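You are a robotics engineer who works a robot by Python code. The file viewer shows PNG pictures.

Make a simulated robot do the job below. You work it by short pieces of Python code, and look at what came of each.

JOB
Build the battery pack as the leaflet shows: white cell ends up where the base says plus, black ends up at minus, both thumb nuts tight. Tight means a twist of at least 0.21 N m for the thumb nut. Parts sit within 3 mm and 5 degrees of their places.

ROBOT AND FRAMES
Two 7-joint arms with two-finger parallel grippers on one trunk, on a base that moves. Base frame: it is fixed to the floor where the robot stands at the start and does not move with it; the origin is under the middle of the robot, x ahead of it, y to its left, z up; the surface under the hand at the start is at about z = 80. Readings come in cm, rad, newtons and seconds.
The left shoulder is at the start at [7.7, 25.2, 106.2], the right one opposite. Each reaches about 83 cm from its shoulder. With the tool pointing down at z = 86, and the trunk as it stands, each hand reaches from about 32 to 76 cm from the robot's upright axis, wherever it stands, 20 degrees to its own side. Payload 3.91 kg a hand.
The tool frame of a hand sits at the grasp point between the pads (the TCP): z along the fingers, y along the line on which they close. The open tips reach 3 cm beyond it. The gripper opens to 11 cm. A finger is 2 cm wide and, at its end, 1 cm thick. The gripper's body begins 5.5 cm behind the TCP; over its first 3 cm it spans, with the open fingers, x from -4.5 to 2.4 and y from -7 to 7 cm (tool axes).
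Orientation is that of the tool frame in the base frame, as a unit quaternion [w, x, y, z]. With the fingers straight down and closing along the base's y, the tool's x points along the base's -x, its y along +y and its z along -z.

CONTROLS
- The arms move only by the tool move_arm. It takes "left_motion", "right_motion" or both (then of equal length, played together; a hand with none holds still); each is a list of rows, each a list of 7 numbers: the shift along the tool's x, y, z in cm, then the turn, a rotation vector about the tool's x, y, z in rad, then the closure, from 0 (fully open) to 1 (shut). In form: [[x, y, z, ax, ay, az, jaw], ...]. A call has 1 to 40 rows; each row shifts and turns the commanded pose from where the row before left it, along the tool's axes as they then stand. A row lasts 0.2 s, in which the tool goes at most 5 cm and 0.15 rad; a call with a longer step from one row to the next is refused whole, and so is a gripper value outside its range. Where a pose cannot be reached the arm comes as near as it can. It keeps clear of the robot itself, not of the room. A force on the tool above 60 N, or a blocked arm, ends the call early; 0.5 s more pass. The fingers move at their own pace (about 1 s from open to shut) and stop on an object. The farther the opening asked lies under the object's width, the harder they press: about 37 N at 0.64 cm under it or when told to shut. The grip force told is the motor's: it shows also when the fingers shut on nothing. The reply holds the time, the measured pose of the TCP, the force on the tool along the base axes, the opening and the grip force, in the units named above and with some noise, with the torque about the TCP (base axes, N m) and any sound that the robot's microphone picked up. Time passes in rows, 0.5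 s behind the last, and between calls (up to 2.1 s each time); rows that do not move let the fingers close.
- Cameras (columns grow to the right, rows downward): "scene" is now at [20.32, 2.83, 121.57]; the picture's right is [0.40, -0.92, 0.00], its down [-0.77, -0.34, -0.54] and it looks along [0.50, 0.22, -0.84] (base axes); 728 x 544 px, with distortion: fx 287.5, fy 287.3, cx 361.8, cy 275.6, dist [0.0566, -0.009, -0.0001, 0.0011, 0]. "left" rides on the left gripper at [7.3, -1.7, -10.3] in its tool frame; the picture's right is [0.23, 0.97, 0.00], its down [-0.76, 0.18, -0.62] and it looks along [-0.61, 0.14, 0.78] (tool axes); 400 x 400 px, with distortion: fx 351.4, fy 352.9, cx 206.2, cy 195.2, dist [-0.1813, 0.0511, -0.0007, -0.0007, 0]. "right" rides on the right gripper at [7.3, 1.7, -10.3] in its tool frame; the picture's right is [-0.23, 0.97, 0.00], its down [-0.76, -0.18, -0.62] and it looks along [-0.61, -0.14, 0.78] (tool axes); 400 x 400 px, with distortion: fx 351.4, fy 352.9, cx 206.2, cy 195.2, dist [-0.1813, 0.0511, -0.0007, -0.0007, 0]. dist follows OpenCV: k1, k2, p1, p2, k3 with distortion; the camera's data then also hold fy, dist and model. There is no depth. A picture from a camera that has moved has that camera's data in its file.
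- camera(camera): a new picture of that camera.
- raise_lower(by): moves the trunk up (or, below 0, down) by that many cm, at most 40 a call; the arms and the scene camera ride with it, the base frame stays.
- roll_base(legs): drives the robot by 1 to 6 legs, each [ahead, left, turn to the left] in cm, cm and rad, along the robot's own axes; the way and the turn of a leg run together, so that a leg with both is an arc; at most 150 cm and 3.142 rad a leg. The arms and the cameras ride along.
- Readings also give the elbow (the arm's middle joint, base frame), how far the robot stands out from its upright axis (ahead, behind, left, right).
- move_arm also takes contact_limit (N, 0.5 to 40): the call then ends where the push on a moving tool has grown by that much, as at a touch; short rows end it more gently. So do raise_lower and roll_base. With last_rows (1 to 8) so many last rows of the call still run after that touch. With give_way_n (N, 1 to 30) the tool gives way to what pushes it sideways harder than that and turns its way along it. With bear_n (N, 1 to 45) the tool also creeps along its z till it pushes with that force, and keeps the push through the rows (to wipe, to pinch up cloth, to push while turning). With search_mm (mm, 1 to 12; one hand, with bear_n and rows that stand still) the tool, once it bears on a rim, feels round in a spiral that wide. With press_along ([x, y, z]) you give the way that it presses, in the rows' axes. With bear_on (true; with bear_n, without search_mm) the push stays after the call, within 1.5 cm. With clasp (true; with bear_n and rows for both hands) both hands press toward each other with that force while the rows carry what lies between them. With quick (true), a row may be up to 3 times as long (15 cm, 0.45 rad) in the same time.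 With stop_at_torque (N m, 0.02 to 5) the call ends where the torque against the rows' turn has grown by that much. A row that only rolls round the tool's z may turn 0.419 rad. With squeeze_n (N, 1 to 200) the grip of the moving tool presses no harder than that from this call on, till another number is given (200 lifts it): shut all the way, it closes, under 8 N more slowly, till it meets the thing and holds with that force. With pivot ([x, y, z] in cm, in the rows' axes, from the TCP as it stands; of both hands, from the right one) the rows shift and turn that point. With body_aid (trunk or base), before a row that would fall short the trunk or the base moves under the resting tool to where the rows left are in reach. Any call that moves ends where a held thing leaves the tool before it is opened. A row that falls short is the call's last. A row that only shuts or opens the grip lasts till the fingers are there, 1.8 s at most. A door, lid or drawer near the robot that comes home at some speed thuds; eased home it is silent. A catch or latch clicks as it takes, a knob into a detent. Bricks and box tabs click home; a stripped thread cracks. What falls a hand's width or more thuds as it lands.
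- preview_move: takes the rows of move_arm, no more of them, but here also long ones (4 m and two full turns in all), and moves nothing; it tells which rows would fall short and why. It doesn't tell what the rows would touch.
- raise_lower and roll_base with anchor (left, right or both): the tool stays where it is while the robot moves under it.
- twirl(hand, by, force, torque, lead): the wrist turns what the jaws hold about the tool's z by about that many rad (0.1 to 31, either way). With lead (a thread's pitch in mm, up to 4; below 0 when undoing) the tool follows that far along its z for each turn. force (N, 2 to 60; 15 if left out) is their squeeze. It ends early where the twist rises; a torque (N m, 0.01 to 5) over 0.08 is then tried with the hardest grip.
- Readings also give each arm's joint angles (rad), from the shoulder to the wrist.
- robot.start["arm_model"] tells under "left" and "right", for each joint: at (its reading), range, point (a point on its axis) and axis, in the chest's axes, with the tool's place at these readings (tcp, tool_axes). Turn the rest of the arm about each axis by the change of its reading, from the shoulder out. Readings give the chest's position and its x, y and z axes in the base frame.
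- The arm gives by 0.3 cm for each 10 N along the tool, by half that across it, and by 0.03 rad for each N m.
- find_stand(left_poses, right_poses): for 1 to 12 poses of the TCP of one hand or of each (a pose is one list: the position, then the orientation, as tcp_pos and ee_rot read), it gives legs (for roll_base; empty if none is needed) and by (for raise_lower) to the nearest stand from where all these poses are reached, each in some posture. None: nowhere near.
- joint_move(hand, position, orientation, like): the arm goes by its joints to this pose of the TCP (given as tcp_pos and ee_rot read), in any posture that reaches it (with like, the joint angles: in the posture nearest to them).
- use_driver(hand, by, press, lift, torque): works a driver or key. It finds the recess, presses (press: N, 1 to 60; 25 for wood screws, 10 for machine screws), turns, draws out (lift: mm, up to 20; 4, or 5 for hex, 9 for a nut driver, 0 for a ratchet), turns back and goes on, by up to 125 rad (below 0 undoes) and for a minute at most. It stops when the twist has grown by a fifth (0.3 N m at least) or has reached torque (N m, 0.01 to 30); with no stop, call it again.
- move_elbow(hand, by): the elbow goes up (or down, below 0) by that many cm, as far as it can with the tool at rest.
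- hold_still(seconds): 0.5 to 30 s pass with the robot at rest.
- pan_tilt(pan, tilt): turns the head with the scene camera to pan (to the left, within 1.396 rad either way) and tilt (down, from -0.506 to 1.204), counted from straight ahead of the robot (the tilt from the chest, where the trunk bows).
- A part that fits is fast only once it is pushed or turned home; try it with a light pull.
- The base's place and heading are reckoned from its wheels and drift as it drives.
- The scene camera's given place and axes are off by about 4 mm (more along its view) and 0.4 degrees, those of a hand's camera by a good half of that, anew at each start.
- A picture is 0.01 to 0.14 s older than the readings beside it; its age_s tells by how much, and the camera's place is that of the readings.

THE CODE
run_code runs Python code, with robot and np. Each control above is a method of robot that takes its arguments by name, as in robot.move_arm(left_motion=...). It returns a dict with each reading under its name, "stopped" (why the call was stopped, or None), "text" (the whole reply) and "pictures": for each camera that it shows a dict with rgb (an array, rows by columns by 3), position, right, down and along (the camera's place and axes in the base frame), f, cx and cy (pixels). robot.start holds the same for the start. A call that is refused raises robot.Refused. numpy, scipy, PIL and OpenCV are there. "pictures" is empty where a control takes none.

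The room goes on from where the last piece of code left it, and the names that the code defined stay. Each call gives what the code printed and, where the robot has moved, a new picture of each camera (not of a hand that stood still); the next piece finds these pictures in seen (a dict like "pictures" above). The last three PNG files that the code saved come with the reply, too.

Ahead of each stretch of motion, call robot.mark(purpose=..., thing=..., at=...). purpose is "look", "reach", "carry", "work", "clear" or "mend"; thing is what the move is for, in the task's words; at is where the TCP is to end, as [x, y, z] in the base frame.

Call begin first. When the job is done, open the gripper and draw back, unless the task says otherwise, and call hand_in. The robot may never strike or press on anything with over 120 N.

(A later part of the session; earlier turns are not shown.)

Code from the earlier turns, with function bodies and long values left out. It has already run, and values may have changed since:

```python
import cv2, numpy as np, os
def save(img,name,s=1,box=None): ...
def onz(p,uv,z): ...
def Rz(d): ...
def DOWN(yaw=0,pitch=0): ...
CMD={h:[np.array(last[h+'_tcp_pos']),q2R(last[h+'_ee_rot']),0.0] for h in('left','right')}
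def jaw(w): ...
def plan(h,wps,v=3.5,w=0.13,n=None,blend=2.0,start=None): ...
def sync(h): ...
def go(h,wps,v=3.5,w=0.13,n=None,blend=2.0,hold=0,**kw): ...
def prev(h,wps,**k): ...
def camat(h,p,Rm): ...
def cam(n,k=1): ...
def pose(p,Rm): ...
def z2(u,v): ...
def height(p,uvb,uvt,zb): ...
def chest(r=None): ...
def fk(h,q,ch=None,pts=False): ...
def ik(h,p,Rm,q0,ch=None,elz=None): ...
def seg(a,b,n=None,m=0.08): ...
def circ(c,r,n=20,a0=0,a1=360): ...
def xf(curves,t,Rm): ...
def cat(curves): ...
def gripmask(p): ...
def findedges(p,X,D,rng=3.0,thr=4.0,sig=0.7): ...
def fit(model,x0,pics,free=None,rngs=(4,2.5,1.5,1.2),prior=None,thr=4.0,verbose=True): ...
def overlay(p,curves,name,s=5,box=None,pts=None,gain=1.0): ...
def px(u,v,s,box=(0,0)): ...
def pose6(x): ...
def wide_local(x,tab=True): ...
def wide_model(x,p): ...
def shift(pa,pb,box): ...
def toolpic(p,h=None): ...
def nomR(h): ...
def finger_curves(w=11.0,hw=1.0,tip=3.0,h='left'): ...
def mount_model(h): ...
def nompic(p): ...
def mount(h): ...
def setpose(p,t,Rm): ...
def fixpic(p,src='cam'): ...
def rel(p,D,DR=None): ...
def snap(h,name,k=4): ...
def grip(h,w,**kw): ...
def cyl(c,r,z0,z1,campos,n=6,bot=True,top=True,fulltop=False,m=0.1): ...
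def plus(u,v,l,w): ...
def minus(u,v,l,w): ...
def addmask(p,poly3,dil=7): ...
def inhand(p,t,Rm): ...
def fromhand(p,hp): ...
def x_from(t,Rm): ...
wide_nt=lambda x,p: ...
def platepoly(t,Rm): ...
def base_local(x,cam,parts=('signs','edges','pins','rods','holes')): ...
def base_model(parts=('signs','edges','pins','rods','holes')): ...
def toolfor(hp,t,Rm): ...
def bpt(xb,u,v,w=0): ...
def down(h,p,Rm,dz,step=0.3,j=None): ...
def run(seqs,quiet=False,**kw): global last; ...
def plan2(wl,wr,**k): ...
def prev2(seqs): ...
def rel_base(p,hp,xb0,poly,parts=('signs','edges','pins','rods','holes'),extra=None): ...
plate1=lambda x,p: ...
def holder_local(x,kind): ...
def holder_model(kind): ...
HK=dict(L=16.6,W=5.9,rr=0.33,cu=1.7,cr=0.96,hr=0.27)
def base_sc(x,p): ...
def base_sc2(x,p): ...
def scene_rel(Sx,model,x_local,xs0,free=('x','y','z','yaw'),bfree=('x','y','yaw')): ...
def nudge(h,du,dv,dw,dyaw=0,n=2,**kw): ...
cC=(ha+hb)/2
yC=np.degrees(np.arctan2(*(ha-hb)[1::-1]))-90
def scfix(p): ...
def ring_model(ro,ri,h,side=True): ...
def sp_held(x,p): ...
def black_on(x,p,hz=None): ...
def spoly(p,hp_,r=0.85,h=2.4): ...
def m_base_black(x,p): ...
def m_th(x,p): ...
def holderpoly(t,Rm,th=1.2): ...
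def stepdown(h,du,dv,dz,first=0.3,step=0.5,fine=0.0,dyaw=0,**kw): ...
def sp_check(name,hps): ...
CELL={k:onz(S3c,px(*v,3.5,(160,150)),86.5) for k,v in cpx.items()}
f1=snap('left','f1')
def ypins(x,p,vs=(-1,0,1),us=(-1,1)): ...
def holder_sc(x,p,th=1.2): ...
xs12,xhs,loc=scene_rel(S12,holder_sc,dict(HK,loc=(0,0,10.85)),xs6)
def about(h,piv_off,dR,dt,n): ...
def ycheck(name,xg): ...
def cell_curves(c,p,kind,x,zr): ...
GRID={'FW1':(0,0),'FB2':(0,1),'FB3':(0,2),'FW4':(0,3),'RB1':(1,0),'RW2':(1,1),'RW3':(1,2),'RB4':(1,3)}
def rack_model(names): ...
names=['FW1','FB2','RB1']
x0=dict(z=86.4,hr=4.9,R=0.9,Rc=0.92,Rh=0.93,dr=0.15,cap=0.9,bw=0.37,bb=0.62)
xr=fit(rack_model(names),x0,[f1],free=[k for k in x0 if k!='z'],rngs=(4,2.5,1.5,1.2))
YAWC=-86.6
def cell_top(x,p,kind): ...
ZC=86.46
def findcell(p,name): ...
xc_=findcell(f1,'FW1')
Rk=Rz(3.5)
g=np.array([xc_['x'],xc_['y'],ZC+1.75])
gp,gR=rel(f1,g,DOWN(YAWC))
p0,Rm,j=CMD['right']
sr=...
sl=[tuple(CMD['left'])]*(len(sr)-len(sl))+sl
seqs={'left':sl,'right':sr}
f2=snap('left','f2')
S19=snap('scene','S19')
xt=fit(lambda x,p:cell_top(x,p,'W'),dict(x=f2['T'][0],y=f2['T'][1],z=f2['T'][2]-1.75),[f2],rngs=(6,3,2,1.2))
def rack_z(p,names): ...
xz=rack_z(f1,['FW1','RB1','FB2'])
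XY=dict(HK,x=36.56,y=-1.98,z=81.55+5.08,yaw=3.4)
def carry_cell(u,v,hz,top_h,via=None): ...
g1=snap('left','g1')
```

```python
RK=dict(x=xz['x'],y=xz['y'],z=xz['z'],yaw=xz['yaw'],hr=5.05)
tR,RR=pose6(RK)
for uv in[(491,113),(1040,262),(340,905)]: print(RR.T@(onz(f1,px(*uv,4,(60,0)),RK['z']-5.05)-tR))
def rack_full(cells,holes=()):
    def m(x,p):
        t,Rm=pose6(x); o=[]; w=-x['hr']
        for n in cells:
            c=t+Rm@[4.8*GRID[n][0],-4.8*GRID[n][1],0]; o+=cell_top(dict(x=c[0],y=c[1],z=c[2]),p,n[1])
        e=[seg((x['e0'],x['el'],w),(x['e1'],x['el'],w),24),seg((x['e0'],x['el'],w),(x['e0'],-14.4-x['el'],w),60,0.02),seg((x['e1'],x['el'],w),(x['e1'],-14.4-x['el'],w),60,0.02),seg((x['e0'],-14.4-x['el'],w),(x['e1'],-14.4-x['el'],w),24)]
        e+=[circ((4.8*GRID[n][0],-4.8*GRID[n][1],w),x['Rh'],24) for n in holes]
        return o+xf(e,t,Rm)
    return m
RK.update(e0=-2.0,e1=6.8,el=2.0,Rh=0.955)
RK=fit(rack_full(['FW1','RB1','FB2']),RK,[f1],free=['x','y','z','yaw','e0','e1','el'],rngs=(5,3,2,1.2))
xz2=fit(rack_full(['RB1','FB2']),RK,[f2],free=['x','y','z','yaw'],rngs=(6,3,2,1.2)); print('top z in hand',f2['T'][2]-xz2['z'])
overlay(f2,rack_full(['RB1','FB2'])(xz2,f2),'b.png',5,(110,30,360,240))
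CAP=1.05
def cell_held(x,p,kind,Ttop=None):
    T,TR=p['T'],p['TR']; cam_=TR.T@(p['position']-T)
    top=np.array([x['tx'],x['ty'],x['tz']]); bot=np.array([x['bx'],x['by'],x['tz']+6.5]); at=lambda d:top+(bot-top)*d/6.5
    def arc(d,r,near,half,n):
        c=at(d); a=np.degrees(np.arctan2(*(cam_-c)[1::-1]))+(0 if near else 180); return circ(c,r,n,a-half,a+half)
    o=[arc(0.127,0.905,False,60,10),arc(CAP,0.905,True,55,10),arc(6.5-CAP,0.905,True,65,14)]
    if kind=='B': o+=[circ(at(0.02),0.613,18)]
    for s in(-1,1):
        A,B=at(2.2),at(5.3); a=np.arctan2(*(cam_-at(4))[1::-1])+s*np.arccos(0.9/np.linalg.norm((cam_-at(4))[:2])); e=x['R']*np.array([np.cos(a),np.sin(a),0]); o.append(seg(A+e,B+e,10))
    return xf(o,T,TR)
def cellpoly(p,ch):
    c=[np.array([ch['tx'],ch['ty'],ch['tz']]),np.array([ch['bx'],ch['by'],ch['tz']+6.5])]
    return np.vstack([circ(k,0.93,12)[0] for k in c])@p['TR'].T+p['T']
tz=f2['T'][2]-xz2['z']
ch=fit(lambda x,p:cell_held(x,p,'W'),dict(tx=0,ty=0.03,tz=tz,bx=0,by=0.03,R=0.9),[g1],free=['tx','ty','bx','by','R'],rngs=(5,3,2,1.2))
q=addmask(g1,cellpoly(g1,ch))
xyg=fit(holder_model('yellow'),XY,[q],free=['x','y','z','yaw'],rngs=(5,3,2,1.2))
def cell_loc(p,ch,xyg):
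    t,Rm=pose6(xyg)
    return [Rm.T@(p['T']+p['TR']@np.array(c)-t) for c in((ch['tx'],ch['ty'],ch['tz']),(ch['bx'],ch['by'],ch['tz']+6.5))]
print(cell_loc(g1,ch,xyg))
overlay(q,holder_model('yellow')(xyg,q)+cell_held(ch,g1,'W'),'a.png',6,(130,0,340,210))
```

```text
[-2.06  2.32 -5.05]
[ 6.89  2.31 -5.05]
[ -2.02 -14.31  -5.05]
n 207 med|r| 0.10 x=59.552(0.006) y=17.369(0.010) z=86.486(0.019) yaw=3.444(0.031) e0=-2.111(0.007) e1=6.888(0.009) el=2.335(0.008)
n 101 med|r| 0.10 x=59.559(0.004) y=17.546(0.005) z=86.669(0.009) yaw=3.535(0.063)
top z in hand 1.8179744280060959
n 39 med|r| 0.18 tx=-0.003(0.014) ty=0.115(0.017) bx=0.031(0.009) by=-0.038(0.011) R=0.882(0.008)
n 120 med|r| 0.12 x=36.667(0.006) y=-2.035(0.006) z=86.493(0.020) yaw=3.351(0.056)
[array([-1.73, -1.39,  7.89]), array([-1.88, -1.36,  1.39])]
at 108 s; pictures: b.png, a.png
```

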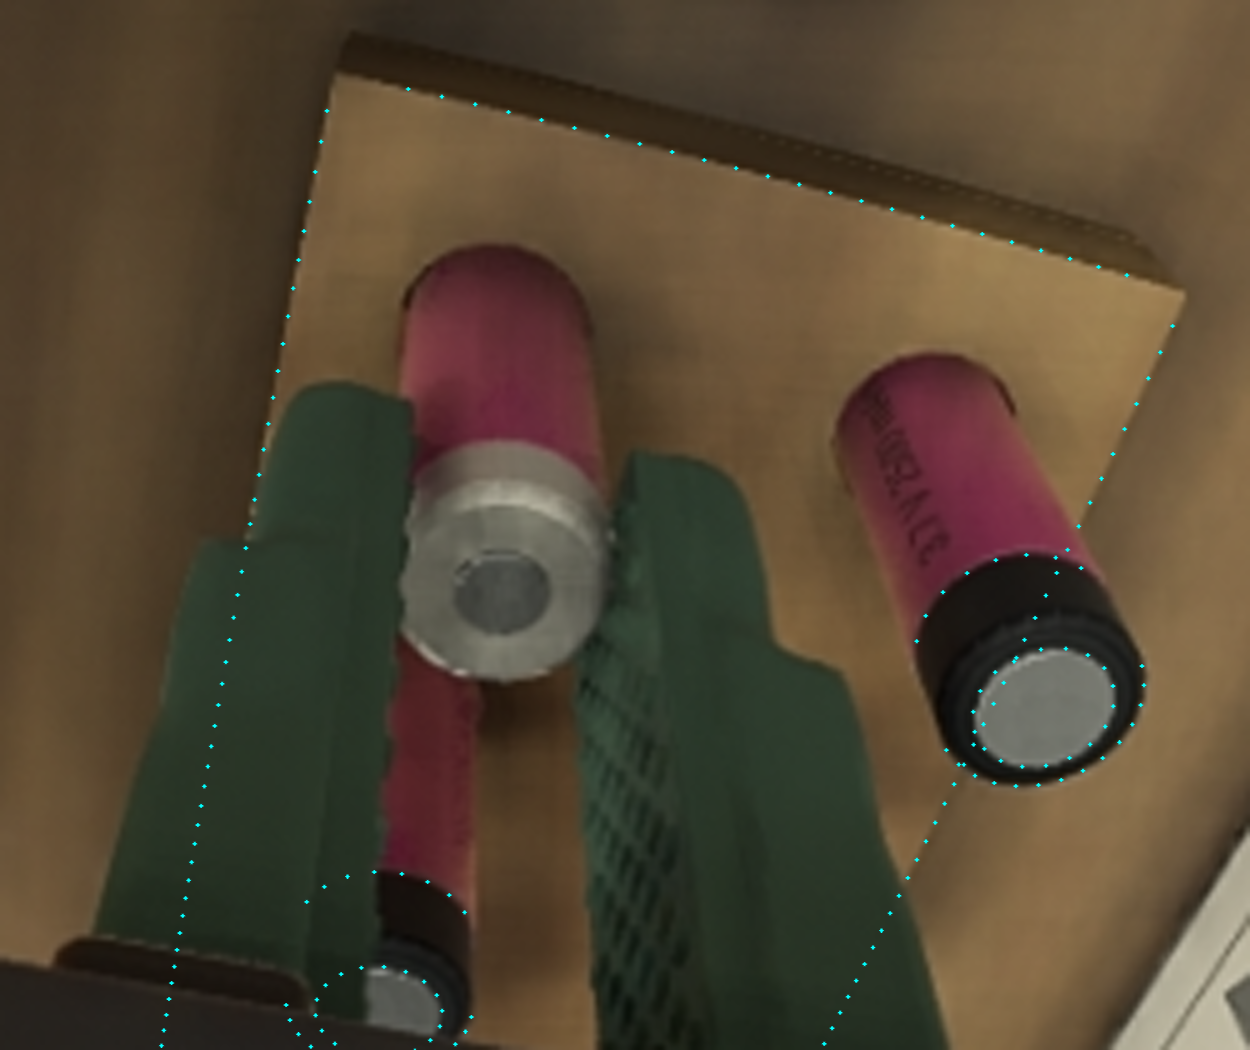

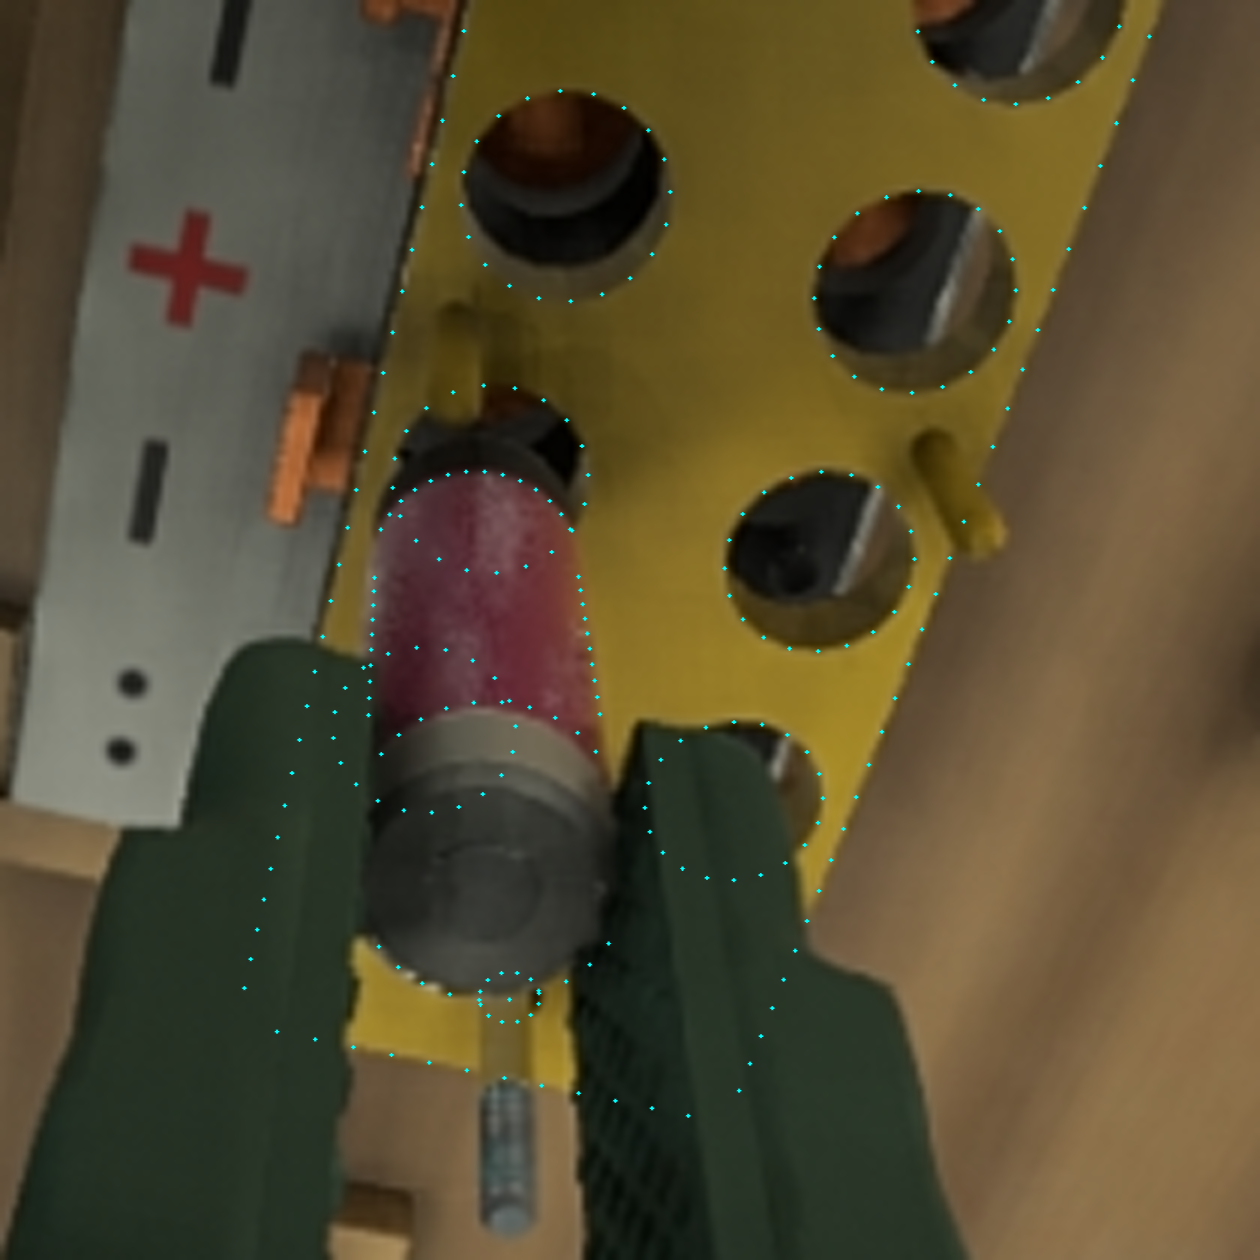

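```python
def m_caps(x,p):
    o=[]
    for n in('FW1','FB2','RB1'):
        c=np.array([x[n+'x'],x[n+'y'],RK['z']]); cam_=np.array(p['position']); a=np.degrees(np.arctan2(*(cam_-c)[1::-1])); k=n[1]
        o+=[circ(c-[0,0,x['dr'+k]],0.9,14,a+95,a+265),circ(c-[0,0,x['cap'+k]],0.9,12,a-70,a+70),circ([c[0],c[1],c[2]-x['hr']],x['Rh'],8,a-60,a+60)]
        if k=='B': o+=[circ(c-[0,0,0.0],0.613,18)]
        else: o+=[circ(c,0.37,10,a+110,a+250)]
    return o
x0=dict(drW=0.2,drB=0.15,capW=1.0,capB=1.05,hr=5.05,Rh=0.955)
for n in('FW1','FB2','RB1'): x0[n+'x'],x0[n+'y']=bpt(RK,4.8*GRID[n][0],-4.8*GRID[n][1])[:2]
xcap=fit(m_caps,x0,[f1],free=[k for k in x0 if k!='Rh'],rngs=(3,2,1.2))
CAPS={'W':xcap['capW'],'B':xcap['capB']}; DRS={'W':xcap['drW'],'B':xcap['drB']}
def cell_held(x,p,kind):
    T,TR=p['T'],p['TR']; cam_=TR.T@(p['position']-T); oth='B' if kind=='W' else 'W'
    top=np.array([x['tx'],x['ty'],x['tz']]); bot=np.array([x['bx'],x['by'],x['tz']+6.5]); at=lambda d:top+(bot-top)*d/6.5
    def arc(d,r,near,half,n):
        c=at(d); a=np.degrees(np.arctan2(*(cam_-c)[1::-1]))+(0 if near else 180); return circ(c,r,n,a-half,a+half)
    o=[arc(DRS[kind],0.9,False,45,8),arc(CAPS[kind],0.9,True,45,10),arc(6.5-CAPS[oth],0.9,True,65,16)]
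    if kind=='B': o+=[circ(at(0.0),0.613,18)]
    for s in(-1,1):
        A,B=at(3.2),at(5.3); a=np.arctan2(*(cam_-at(4))[1::-1])+s*np.arccos(0.9/np.linalg.norm((cam_-at(4))[:2])); e=x['R']*np.array([np.cos(a),np.sin(a),0]); o.append(seg(A+e,B+e,8))
    return xf(o,T,TR)
def cellcheck(name,kind,ch,placed=(),refit=True,u=None,v=None,pic=None):
    p=pic or snap('left',name)
    if refit: ch=fit(lambda x,p:cell_held(x,p,kind),ch,[p],free=['tx','bx','by'],rngs=(5,3,2,1.2))
    q=addmask(p,cellpoly(p,ch))
    for (pu,pv) in placed: q=addmask(q,np.vstack([circ(bpt(XY,pu,pv,w),0.95,12)[0] for w in(0,1.7)]),5)
    xyg=fit(holder_model('yellow'),XY,[q],free=['x','y','z','yaw'],rngs=(5,3,2,1.2))
    loc=cell_loc(p,ch,xyg); print('cell top',loc[0],'bottom',loc[1])
    overlay(q,holder_model('yellow')(xyg,q)+cell_held(ch,p,kind),'a.png',5,(110,0,350,220))
    return ch,loc
ch,loc=cellcheck('g1','W',dict(ch,ty=0.035,R=0.89),pic=g1)
```

```text
n 139 med|r| 0.09 drW=0.111(0.024) drB=0.130(0.013) capW=0.946(0.032) capB=1.069(0.014) hr=5.265(0.024) FW1x=59.546(0.006) FW1y=17.374(0.009) FB2x=59.835(0.006) FB2y=12.580(0.006) RB1x=64.345(0.005) RB1y=17.666(0.006)
n 43 med|r| 0.22 tx=-0.004(0.008) bx=0.047(0.009) by=-0.020(0.011)
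n 120 med|r| 0.12 x=36.667(0.006) y=-2.035(0.006) z=86.493(0.020) yaw=3.351(0.056)
cell top [-1.81 -1.39  7.89] bottom [-1.87 -1.35  1.39]
at 108 s; pictures: a.png
```

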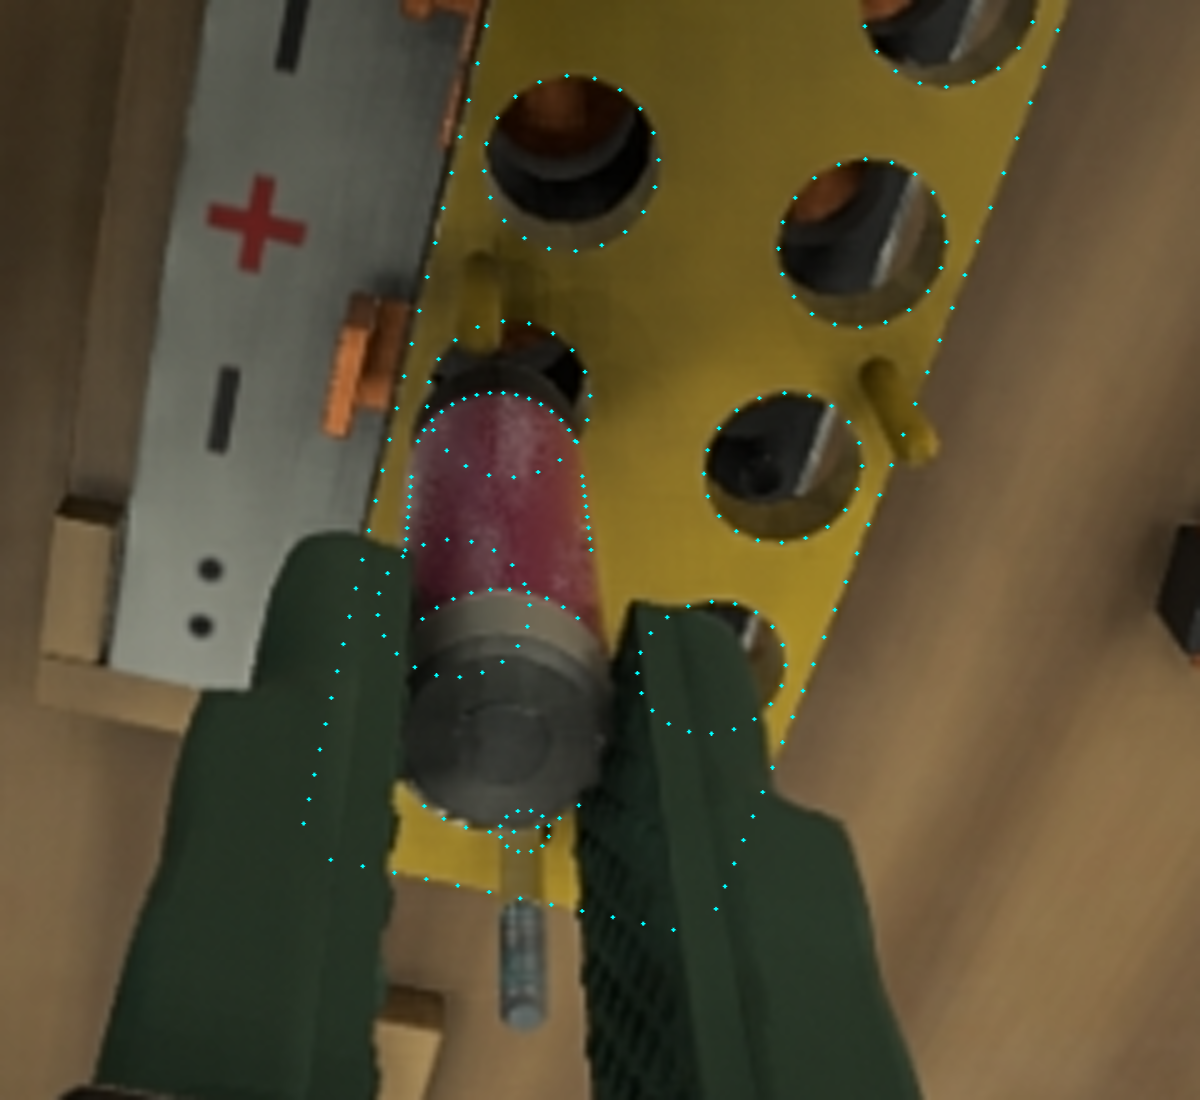

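```python
U,V=-1.7,-1.4
r=stepdown('left',U-loc[1][0],V-loc[1][1],loc[1][2]-0.3,first=0.5,step=0.35,contact_limit=3)
ch,loc=cellcheck('g2','W',ch,refit=False)
```

```text
left t 108.8 pos [35.18 -3.53 95.21] err [ 0.12 -0.    0.12] rerr(deg) [0.   0.   0.16] F [0.4, 0.6, -0.8] M [0.01, 0.0, 0.0] open 1.72 grip 26.5
  | left joints allow a turn about the tool's z of: [3.316, -2.793]
g2 T [35.2  -3.37 95.17] T-cmd [0.15 0.16 0.07] rot [ 0.12 -0.06  0.43] T-tcp [ 0.02  0.16 -0.04]
n 117 med|r| 0.08 x=36.680(0.004) y=-1.855(0.005) z=86.563(0.014) yaw=3.322(0.056)
cell top [-1.53 -1.42  6.79] bottom [-1.58 -1.36  0.29]
at 109 s; pictures: scene, left, a.png
```

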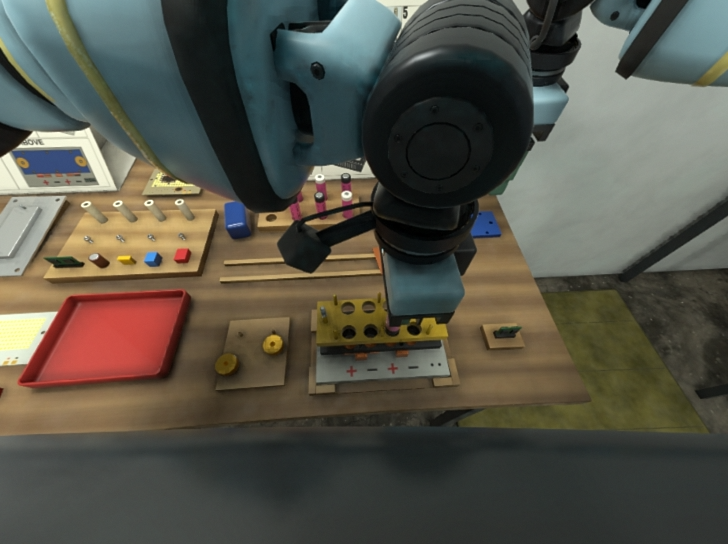

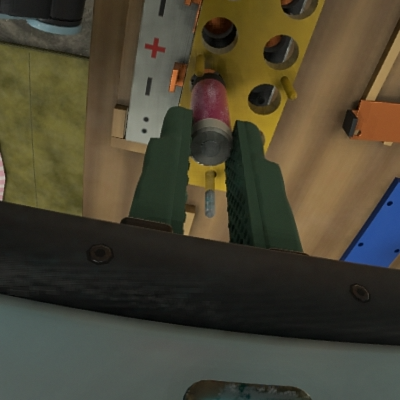

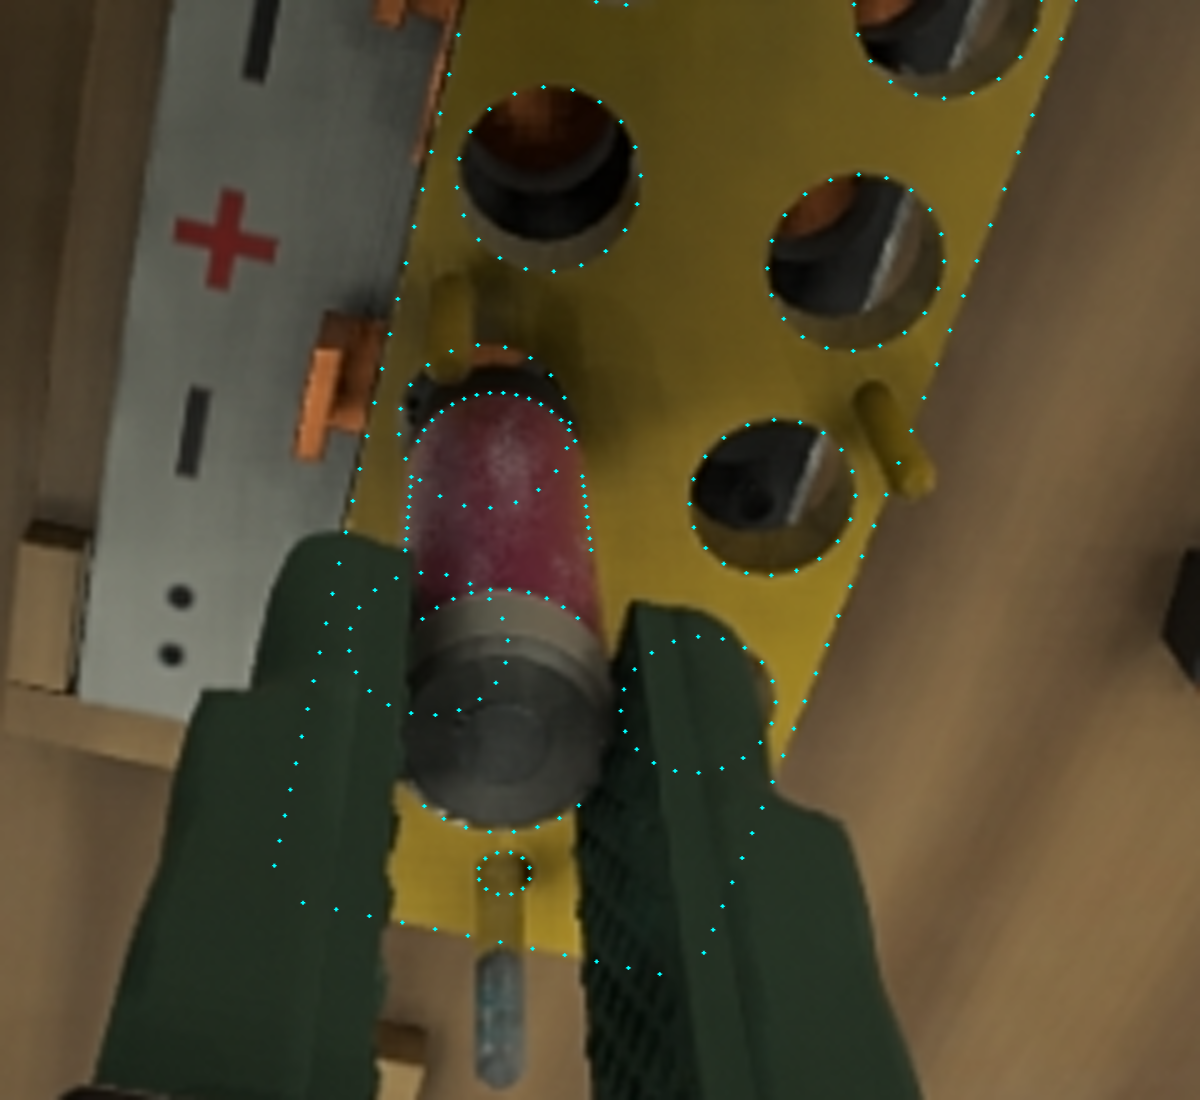

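```python
r=stepdown('left',0.7*(U-loc[1][0]),0.7*(V-loc[1][1]),loc[1][2]+5.05,first=0.1,step=0.45,fine=0.6,contact_limit=5)
ch2,loc=cellcheck('g3','W',ch,refit=False)
```

```text
left t 112.5 pos [35.21 -3.45 89.98] err [0.24 0.11 0.22] rerr(deg) [-0.08 -0.08  0.16] F [0.2, 0.0, 1.0] M [-0.03, 0.01, 0.03] open 1.7 grip 26.4
STOPPED: stopped in row 15 (left hand): the force on the tool changed by as much as was asked; the commanded pose now lies on the row's line, as far along as the tool got
  | left joints allow a turn about the tool's z of: [3.316, -2.793] / stopped in row 15 (left hand): the force on the tool changed by as much as was asked; the commanded pose now lies on the row's line, as far along as the tool got
g3 T [35.02 -3.44 90.09] T-cmd [0.05 0.12 0.23] rot [-0.01 -0.01  0.44] T-tcp [-0.19  0.01  0.11]
n 112 med|r| 0.13 x=36.625(0.005) y=-1.948(0.005) z=86.574(0.011) yaw=3.435(0.042)
cell top [-1.65 -1.4   1.7 ] bottom [-1.71 -1.35 -4.8 ]
at 112 s; pictures: scene, left, a.png
```

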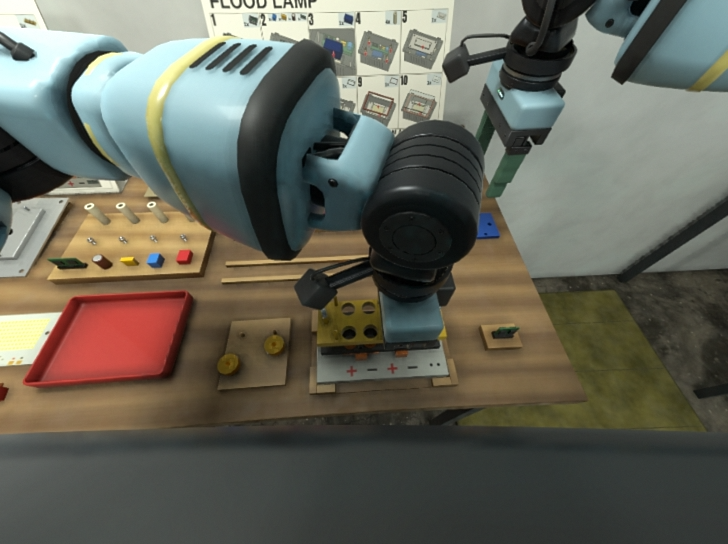

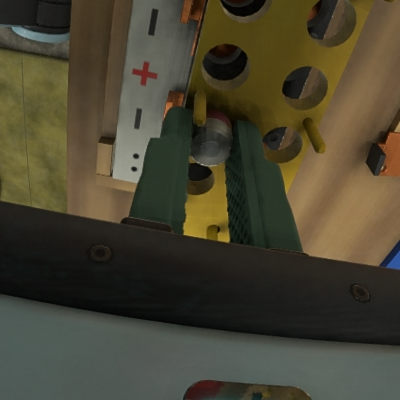

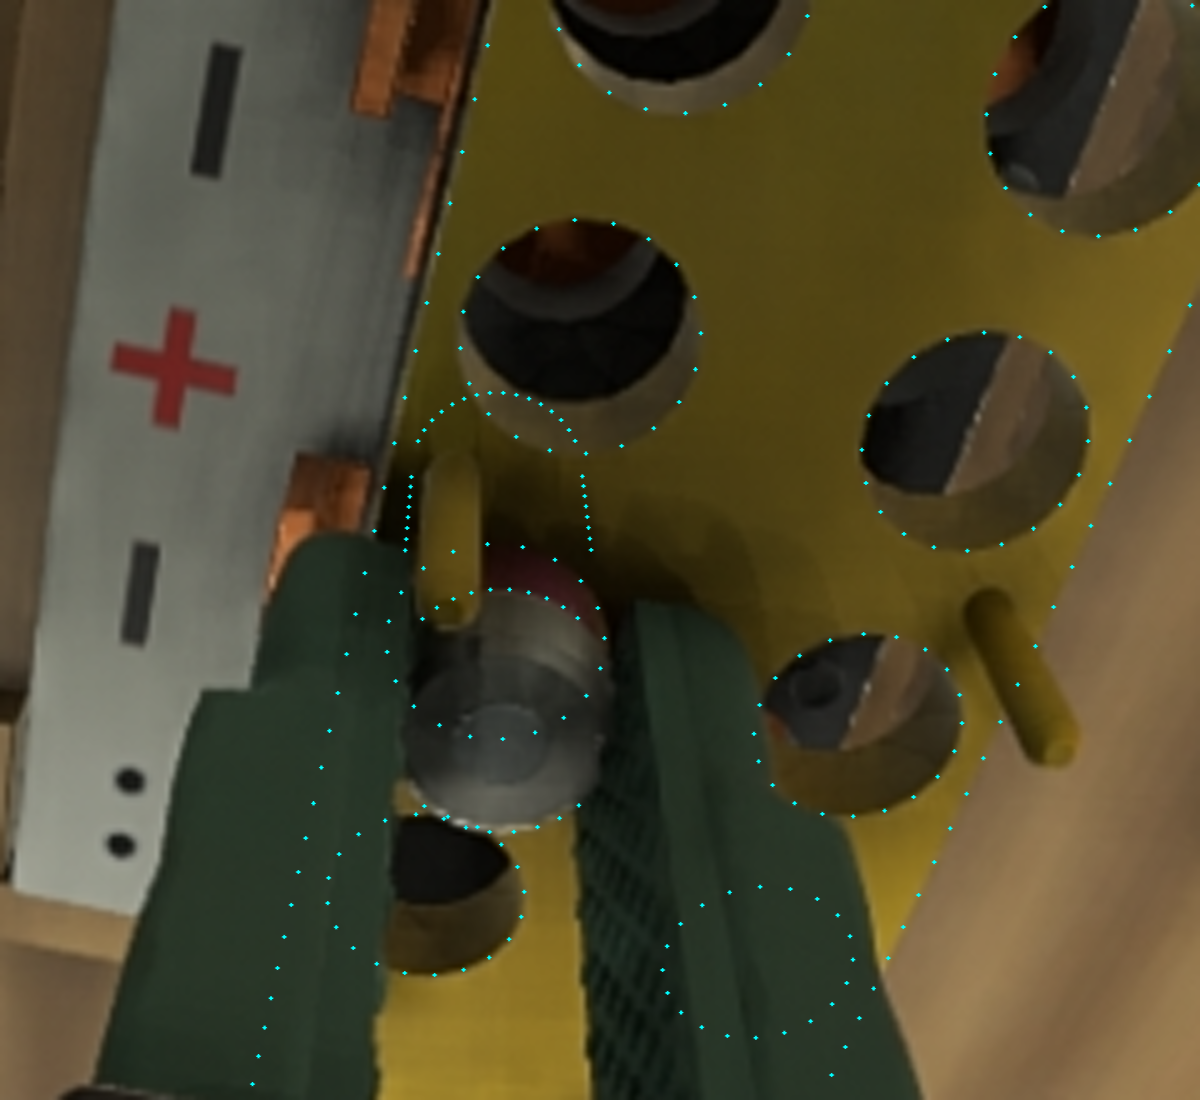

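```python
PLACED=[(-1.7,-1.4)]; LEFT=[n for n in GRID if n!='FW1']
RK=fit(rack_full(['FW1','RB1','FB2']),dict(RK,hr=5.25),[f1],free=['x','y','z','yaw','e0','e1','el'],rngs=(5,3,2,1.2))
def rpt(x,n): return bpt(x,4.8*GRID[n][0],-4.8*GRID[n][1])
def to_cell(n):
    tgt=rpt(RK,n)+[0,-0.15,6.2]
    robot.mark(purpose='reach',thing='cell, %s end up'%('white' if n[1]=='W' else 'black'),at=list(rpt(RK,n)+[0,0,1.75]))
    p0,Rm,j=CMD['left']
    s=[(p0,Rm,jaw(2.3))]*2+plan('left',[(p0+[0,0,5.5],None,jaw(2.4)),(tgt+[-3,0,1.5],DOWN(YAWC),jaw(4)),(tgt,None,jaw(4))],start=(p0,Rm,jaw(2.3)),v=3.8,blend=2.5)
    r=run({'left':s})
    p=snap('left','h'+n)
    x=fit(rack_full(LEFT,[k for k in GRID if k not in LEFT]),RK,[p],free=['x','y','z','yaw'],rngs=(6,3,2,1.2))
    c=rpt(x,n); xc_=fit(lambda x,p:cell_top(x,p,n[1]),dict(x=c[0],y=c[1],z=c[2]),[p],free=['x','y'],rngs=(3,2,1.2))
    overlay(p,rack_full(LEFT,[k for k in GRID if k not in LEFT])(x,p),'b.png',3.5,(40,0,400,260))
    return p,np.array([xc_['x'],xc_['y'],c[2]])
def grip_cell(n,p,c):
    gp,gR=rel(p,c+[0,0,1.75],DOWN(YAWC))
    r=run({'left':plan('left',[(gp+[0,0,2],gR,jaw(2.9)),(gp,gR,jaw(2.7))],v=1.6)+[(gp,gR,jaw(0.9))]*2})
    p=snap('left','i'+n); LEFT.remove(n)
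    holes=[k for k in GRID if k not in LEFT and k!=n]
    q=addmask(p,np.vstack([circ(p['T']-[0,0,d],0.95,12)[0] for d in(1.75,7)]))
    x=fit(rack_full(LEFT,holes),RK,[q],free=['x','y','z','yaw'],rngs=(6,3,2,1.2))
    overlay(q,rack_full(LEFT,holes)(x,q),'c.png',3.5,(40,0,400,260))
    tz=p['T'][2]-x['z']; print('top z in hand %.2f'%tz)
    return r,tz
p,c=to_cell('RW3')
```

```text
n 207 med|r| 0.10 x=59.551(0.006) y=17.369(0.010) z=86.486(0.019) yaw=3.448(0.030) e0=-2.115(0.007) e1=6.965(0.008) el=2.290(0.008)
left t 116.1 pos [64.99  8.06 92.8 ] err [0.07 0.13 0.11] rerr(deg) [-0.08  0.08  0.25] F [0.2, -0.7, 0.2] M [0.03, -0.01, -0.02] open 3.98 grip 0.1
  | left joints allow a turn about the tool's z of: [2.269, -3.665]
hRW3 T [64.98  8.13 92.77] T-cmd [0.06 0.2  0.09] rot [0.02 0.15 0.32] T-tcp [-0.01  0.07 -0.03]
n 225 med|r| 0.24 x=59.488(0.009) y=17.464(0.006) z=86.619(0.011) yaw=3.405(0.042)
n 38 med|r| 0.20 x=64.873(0.006) y=8.159(0.006)
at 116 s; pictures: scene, left, b.png
```

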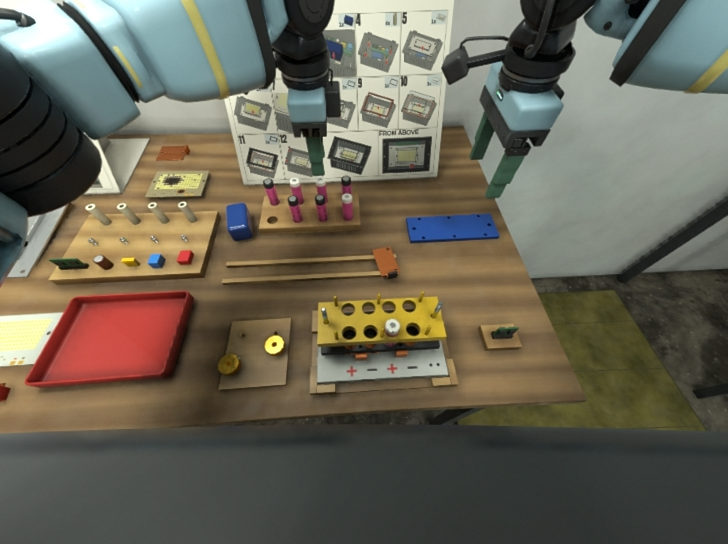

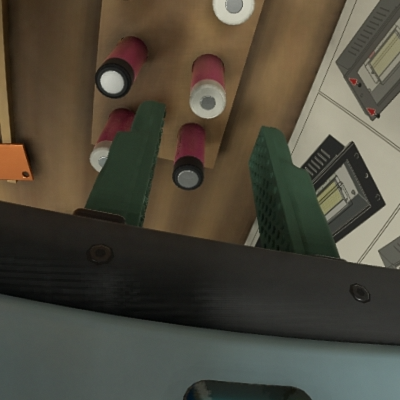

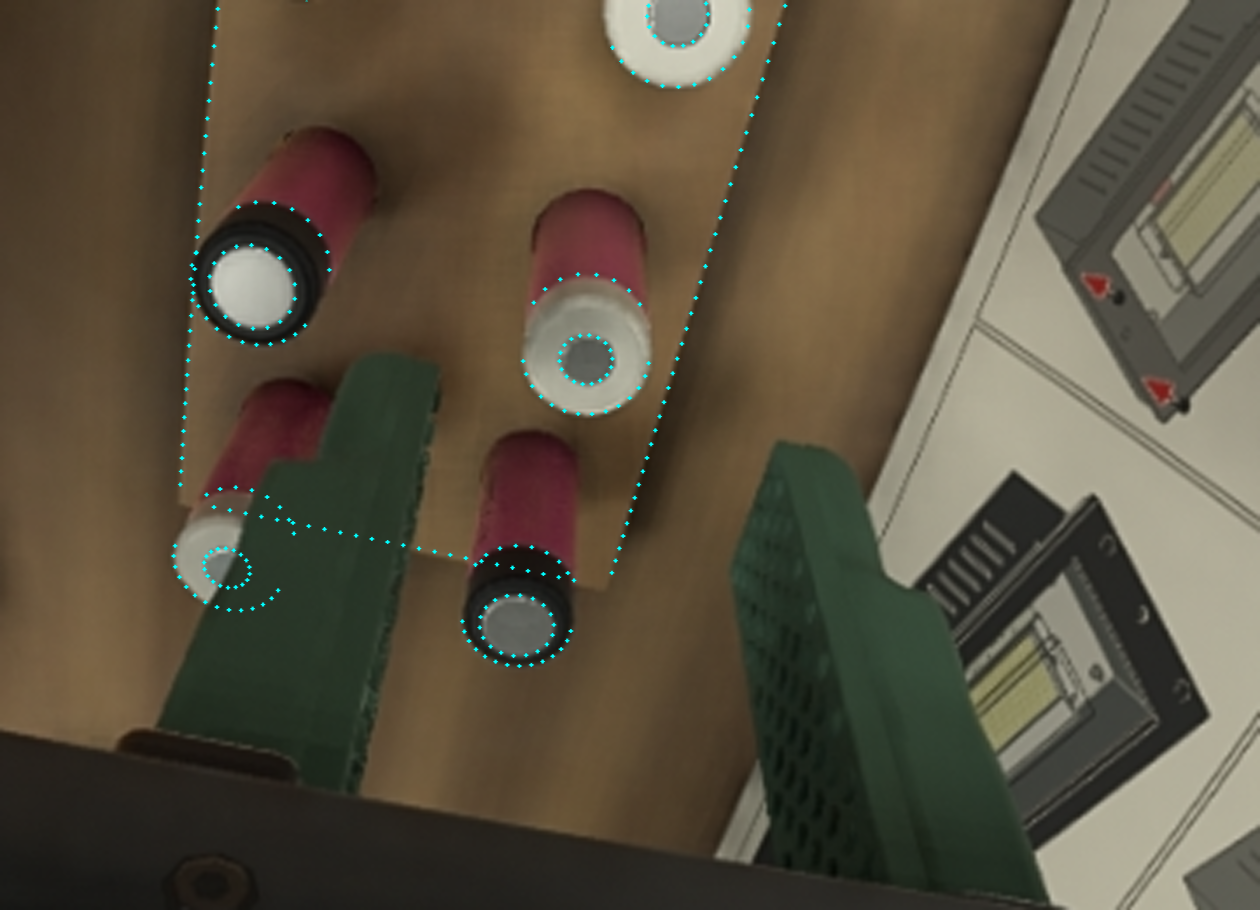

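```python
def cell_top(x,p,kind):
    cam_=np.array(p['position']); c=np.array([x['x'],x['y'],x['z']]); a=np.degrees(np.arctan2(*(cam_-c)[1::-1]))
    return [circ(c-[0,0,0.02],0.378 if kind=='W' else 0.613,18),circ(c-[0,0,DRS[kind]],0.9,14,a+95,a+265),circ(c-[0,0,CAPS[kind]],0.9,8,a-60,a+60)]
RK=fit(rack_full(['FW1','RB1','FB2']),dict(RK,hr=5.11),[f1],free=['x','y','z','yaw','e0','e1','el'],rngs=(5,3,2,1.2))
r,tz=grip_cell('RW3',p,c)
assert 1.6<r['left_opening']<1.85 and 1.4<tz<2.1
U,V=1.7,-1.4
XY.update(x=36.6,y=-1.97,z=86.56)
r=carry_cell(U,V,0.8,np.array([0,0.0,tz]),via=9.5)
ch,loc=cellcheck('g4','W',dict(tx=0,ty=0.035,tz=tz,bx=0,by=0.0,R=0.89),PLACED)
```

```text
n 207 med|r| 0.08 x=59.546(0.005) y=17.383(0.009) z=86.511(0.017) yaw=3.441(0.030) e0=-2.107(0.006) e1=6.906(0.008) el=2.313(0.007)
left t 118.0 pos [64.67  7.98 88.5 ] err [-0.14  0.03  0.22] rerr(deg) [ 0.27 -0.09  0.57] F [-0.3, -0.4, 0.4] M [-0.01, 0.02, -0.03] open 1.69 grip 32.6
  | left joints allow a turn about the tool's z of: [2.269, -3.665]
iRW3 T [64.77  8.12 88.54] T-cmd [-0.04  0.16  0.26] rot [0.18 0.06 0.67] T-tcp [0.1  0.14 0.04]
n 174 med|r| 0.19 x=59.498(0.006) y=17.507(0.005) z=86.619(0.008) yaw=3.469(0.032)
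top z in hand 1.92
left t 121.2 pos [38.31 -3.32 95.92] err [-0.07  0.1   0.14] rerr(deg) [-0.    0.16  0.25] F [-0.8, 0.4, 0.1] M [0.03, 0.01, 0.01] open 1.69 grip 32.8
  | left joints allow a turn about the tool's z of: [3.142, -2.967]
g4 T [38.55 -3.36 95.97] T-cmd [0.17 0.06 0.19] rot [0.04 0.02 0.24] T-tcp [ 0.24 -0.04  0.05]
n 46 med|r| 0.19 tx=0.073(0.007) bx=0.105(0.009) by=0.091(0.009)
n 93 med|r| 0.09 x=36.809(0.003) y=-2.011(0.007) z=86.569(0.017) yaw=3.328(0.051)
cell top [ 1.7  -1.37  7.48] bottom [ 1.75 -1.34  0.98]
at 121 s; pictures: scene, left, c.png, a.png
```

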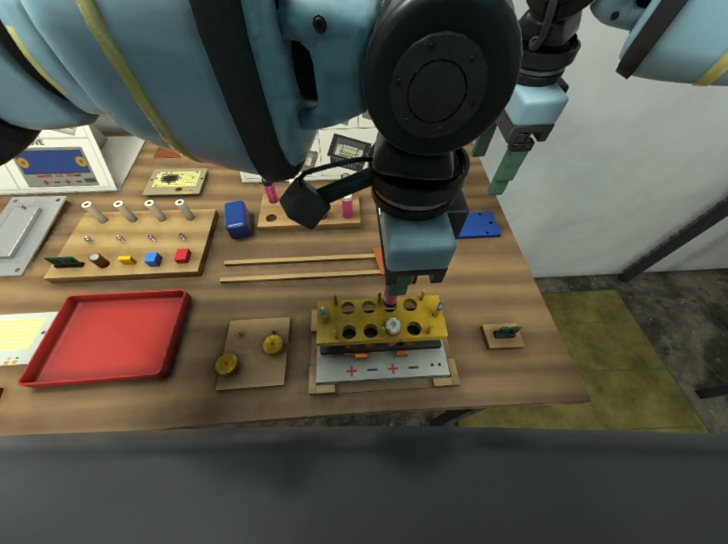

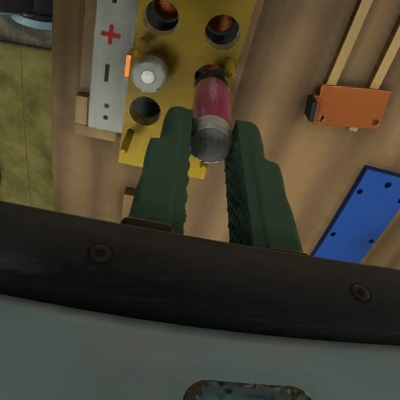

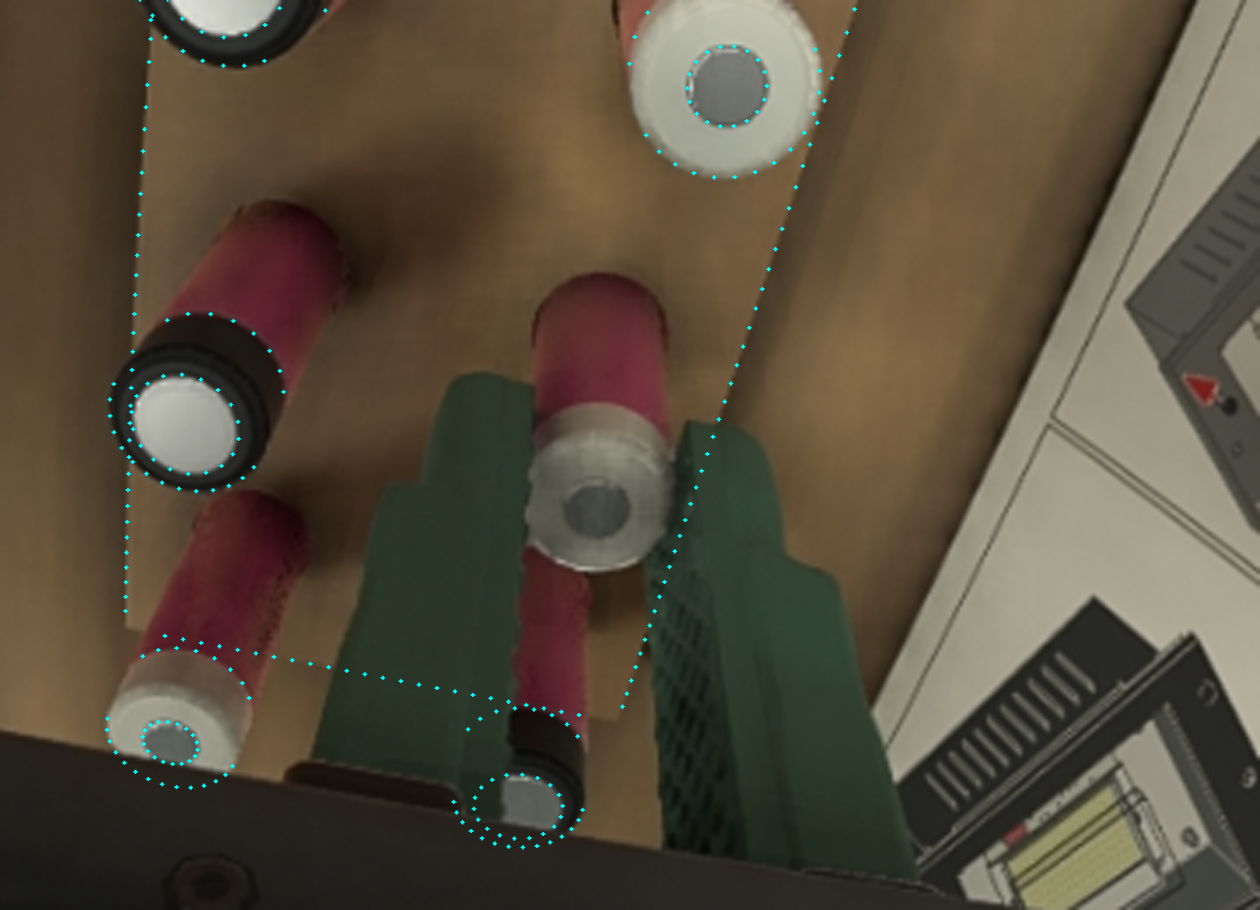

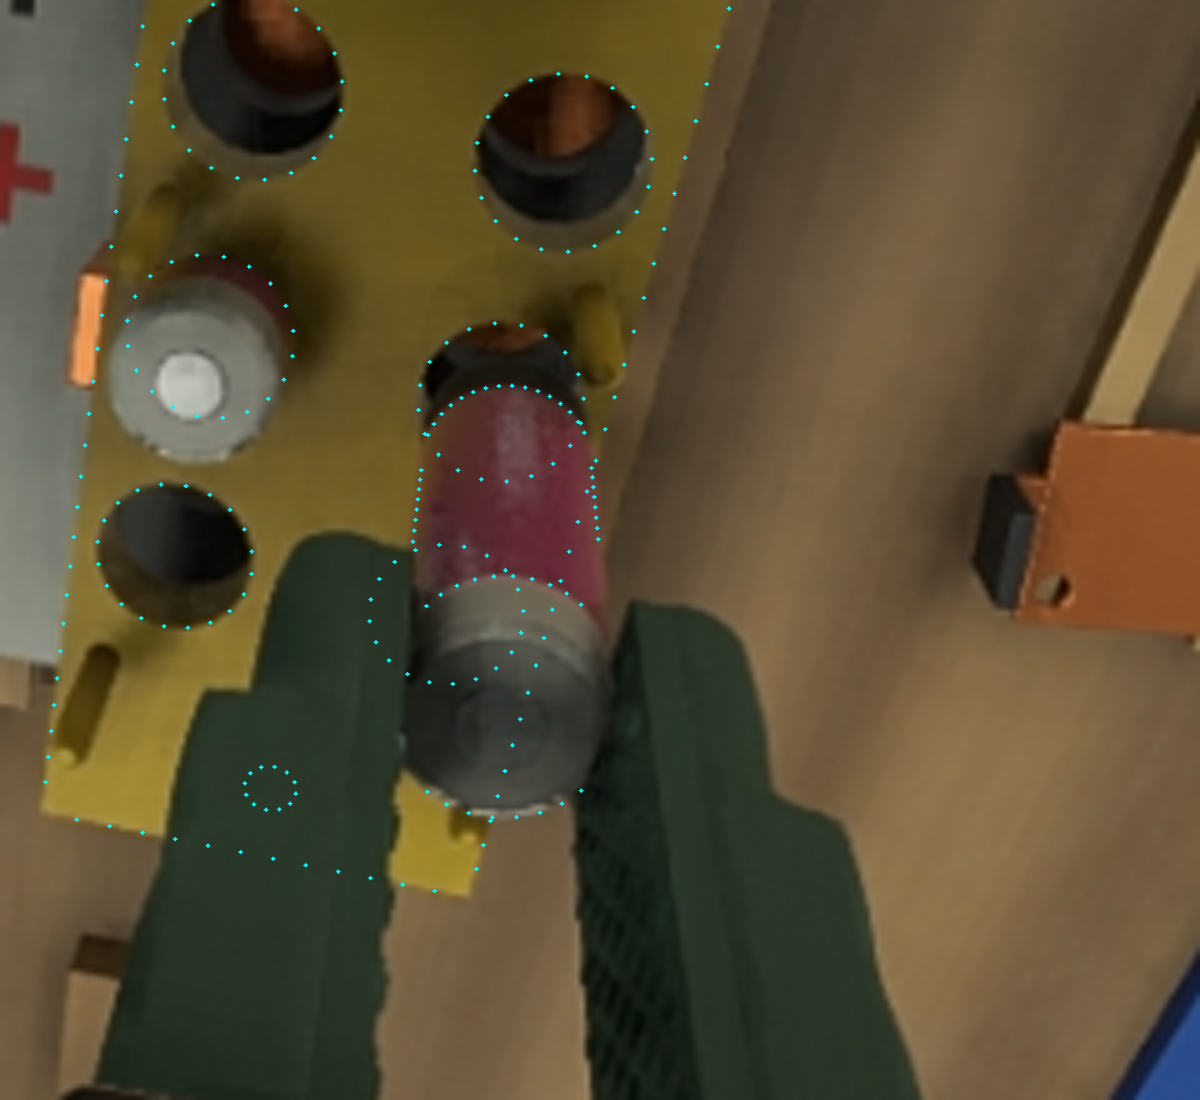

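```python
def insert_cell(kind,ch,loc,tag):
    du,dv=U-loc[1][0],V+0.03-loc[1][1]
    if np.hypot(du,dv)>0.13:
        r=stepdown('left',0.8*du,0.8*dv,loc[1][2]-0.3,first=0.3,step=0.35,contact_limit=3)
        ch,loc=cellcheck(tag+'b',kind,ch,PLACED,refit=False)
        du,dv=U-loc[1][0],V+0.03-loc[1][1]
        if r['stopped'] or np.hypot(du,dv)>0.2: return False,loc
    r=stepdown('left',0.7*du,0.7*dv,loc[1][2]+5.05,first=0.15,step=0.48,fine=0.6,contact_limit=5)
    _,loc=cellcheck(tag+'c',kind,ch,PLACED,refit=False)
    ok=abs(loc[0][2]-1.68)<0.2
    if ok: PLACED.append((U,V))
    return ok,loc
ok,loc=insert_cell('W',ch,loc,'g4')
if ok: p,c=to_cell('FW4')
```

```text
left t 125.1 pos [38.28 -3.43 90.07] err [-0.07  0.01  0.32] rerr(deg) [0.16 0.17 0.25] F [-0.3, 0.5, 0.0] M [-0.01, 0.02, 0.0] open 1.69 grip 32.9
STOPPED: stopped in row 16 (left hand): the force on the tool changed by as much as was asked; the commanded pose now lies on the row's line, as far along as the tool got
  | left joints allow a turn about the tool's z of: [3.142, -2.793] / stopped in row 16 (left hand): the force on the tool changed by as much as was asked; the commanded pose now lies on the row's line, as far along as the tool got
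g4c T [38.39 -3.39 90.25] T-cmd [0.05 0.05 0.32] rot [0.02 0.13 0.29] T-tcp [0.11 0.04 0.18]
n 100 med|r| 0.12 x=36.636(0.002) y=-2.005(0.005) z=86.635(0.009) yaw=3.329(0.037)
cell top [ 1.7  -1.41  1.69] bottom [ 1.74 -1.38 -4.81]
left t 128.2 pos [60.45  3.07 92.79] err [0.04 0.21 0.08] rerr(deg) [-0.08  0.08  0.  ] F [-0.3, -0.2, 0.7] M [0.04, 0.03, -0.03] open 3.99 grip 0.0
  | left joints allow a turn about the tool's z of: [2.443, -3.491]
hFW4 T [60.43  3.08 92.94] T-cmd [0.02 0.22 0.23] rot [-0.1   0.2   0.09] T-tcp [-0.02  0.01  0.15]
n 168 med|r| 0.14 x=59.482(0.013) y=17.399(0.006) z=86.743(0.012) yaw=3.393(0.055)
n 37 med|r| 0.13 x=60.335(0.005) y=3.024(0.005)
at 128 s; pictures: scene, left, a.png, b.png
```

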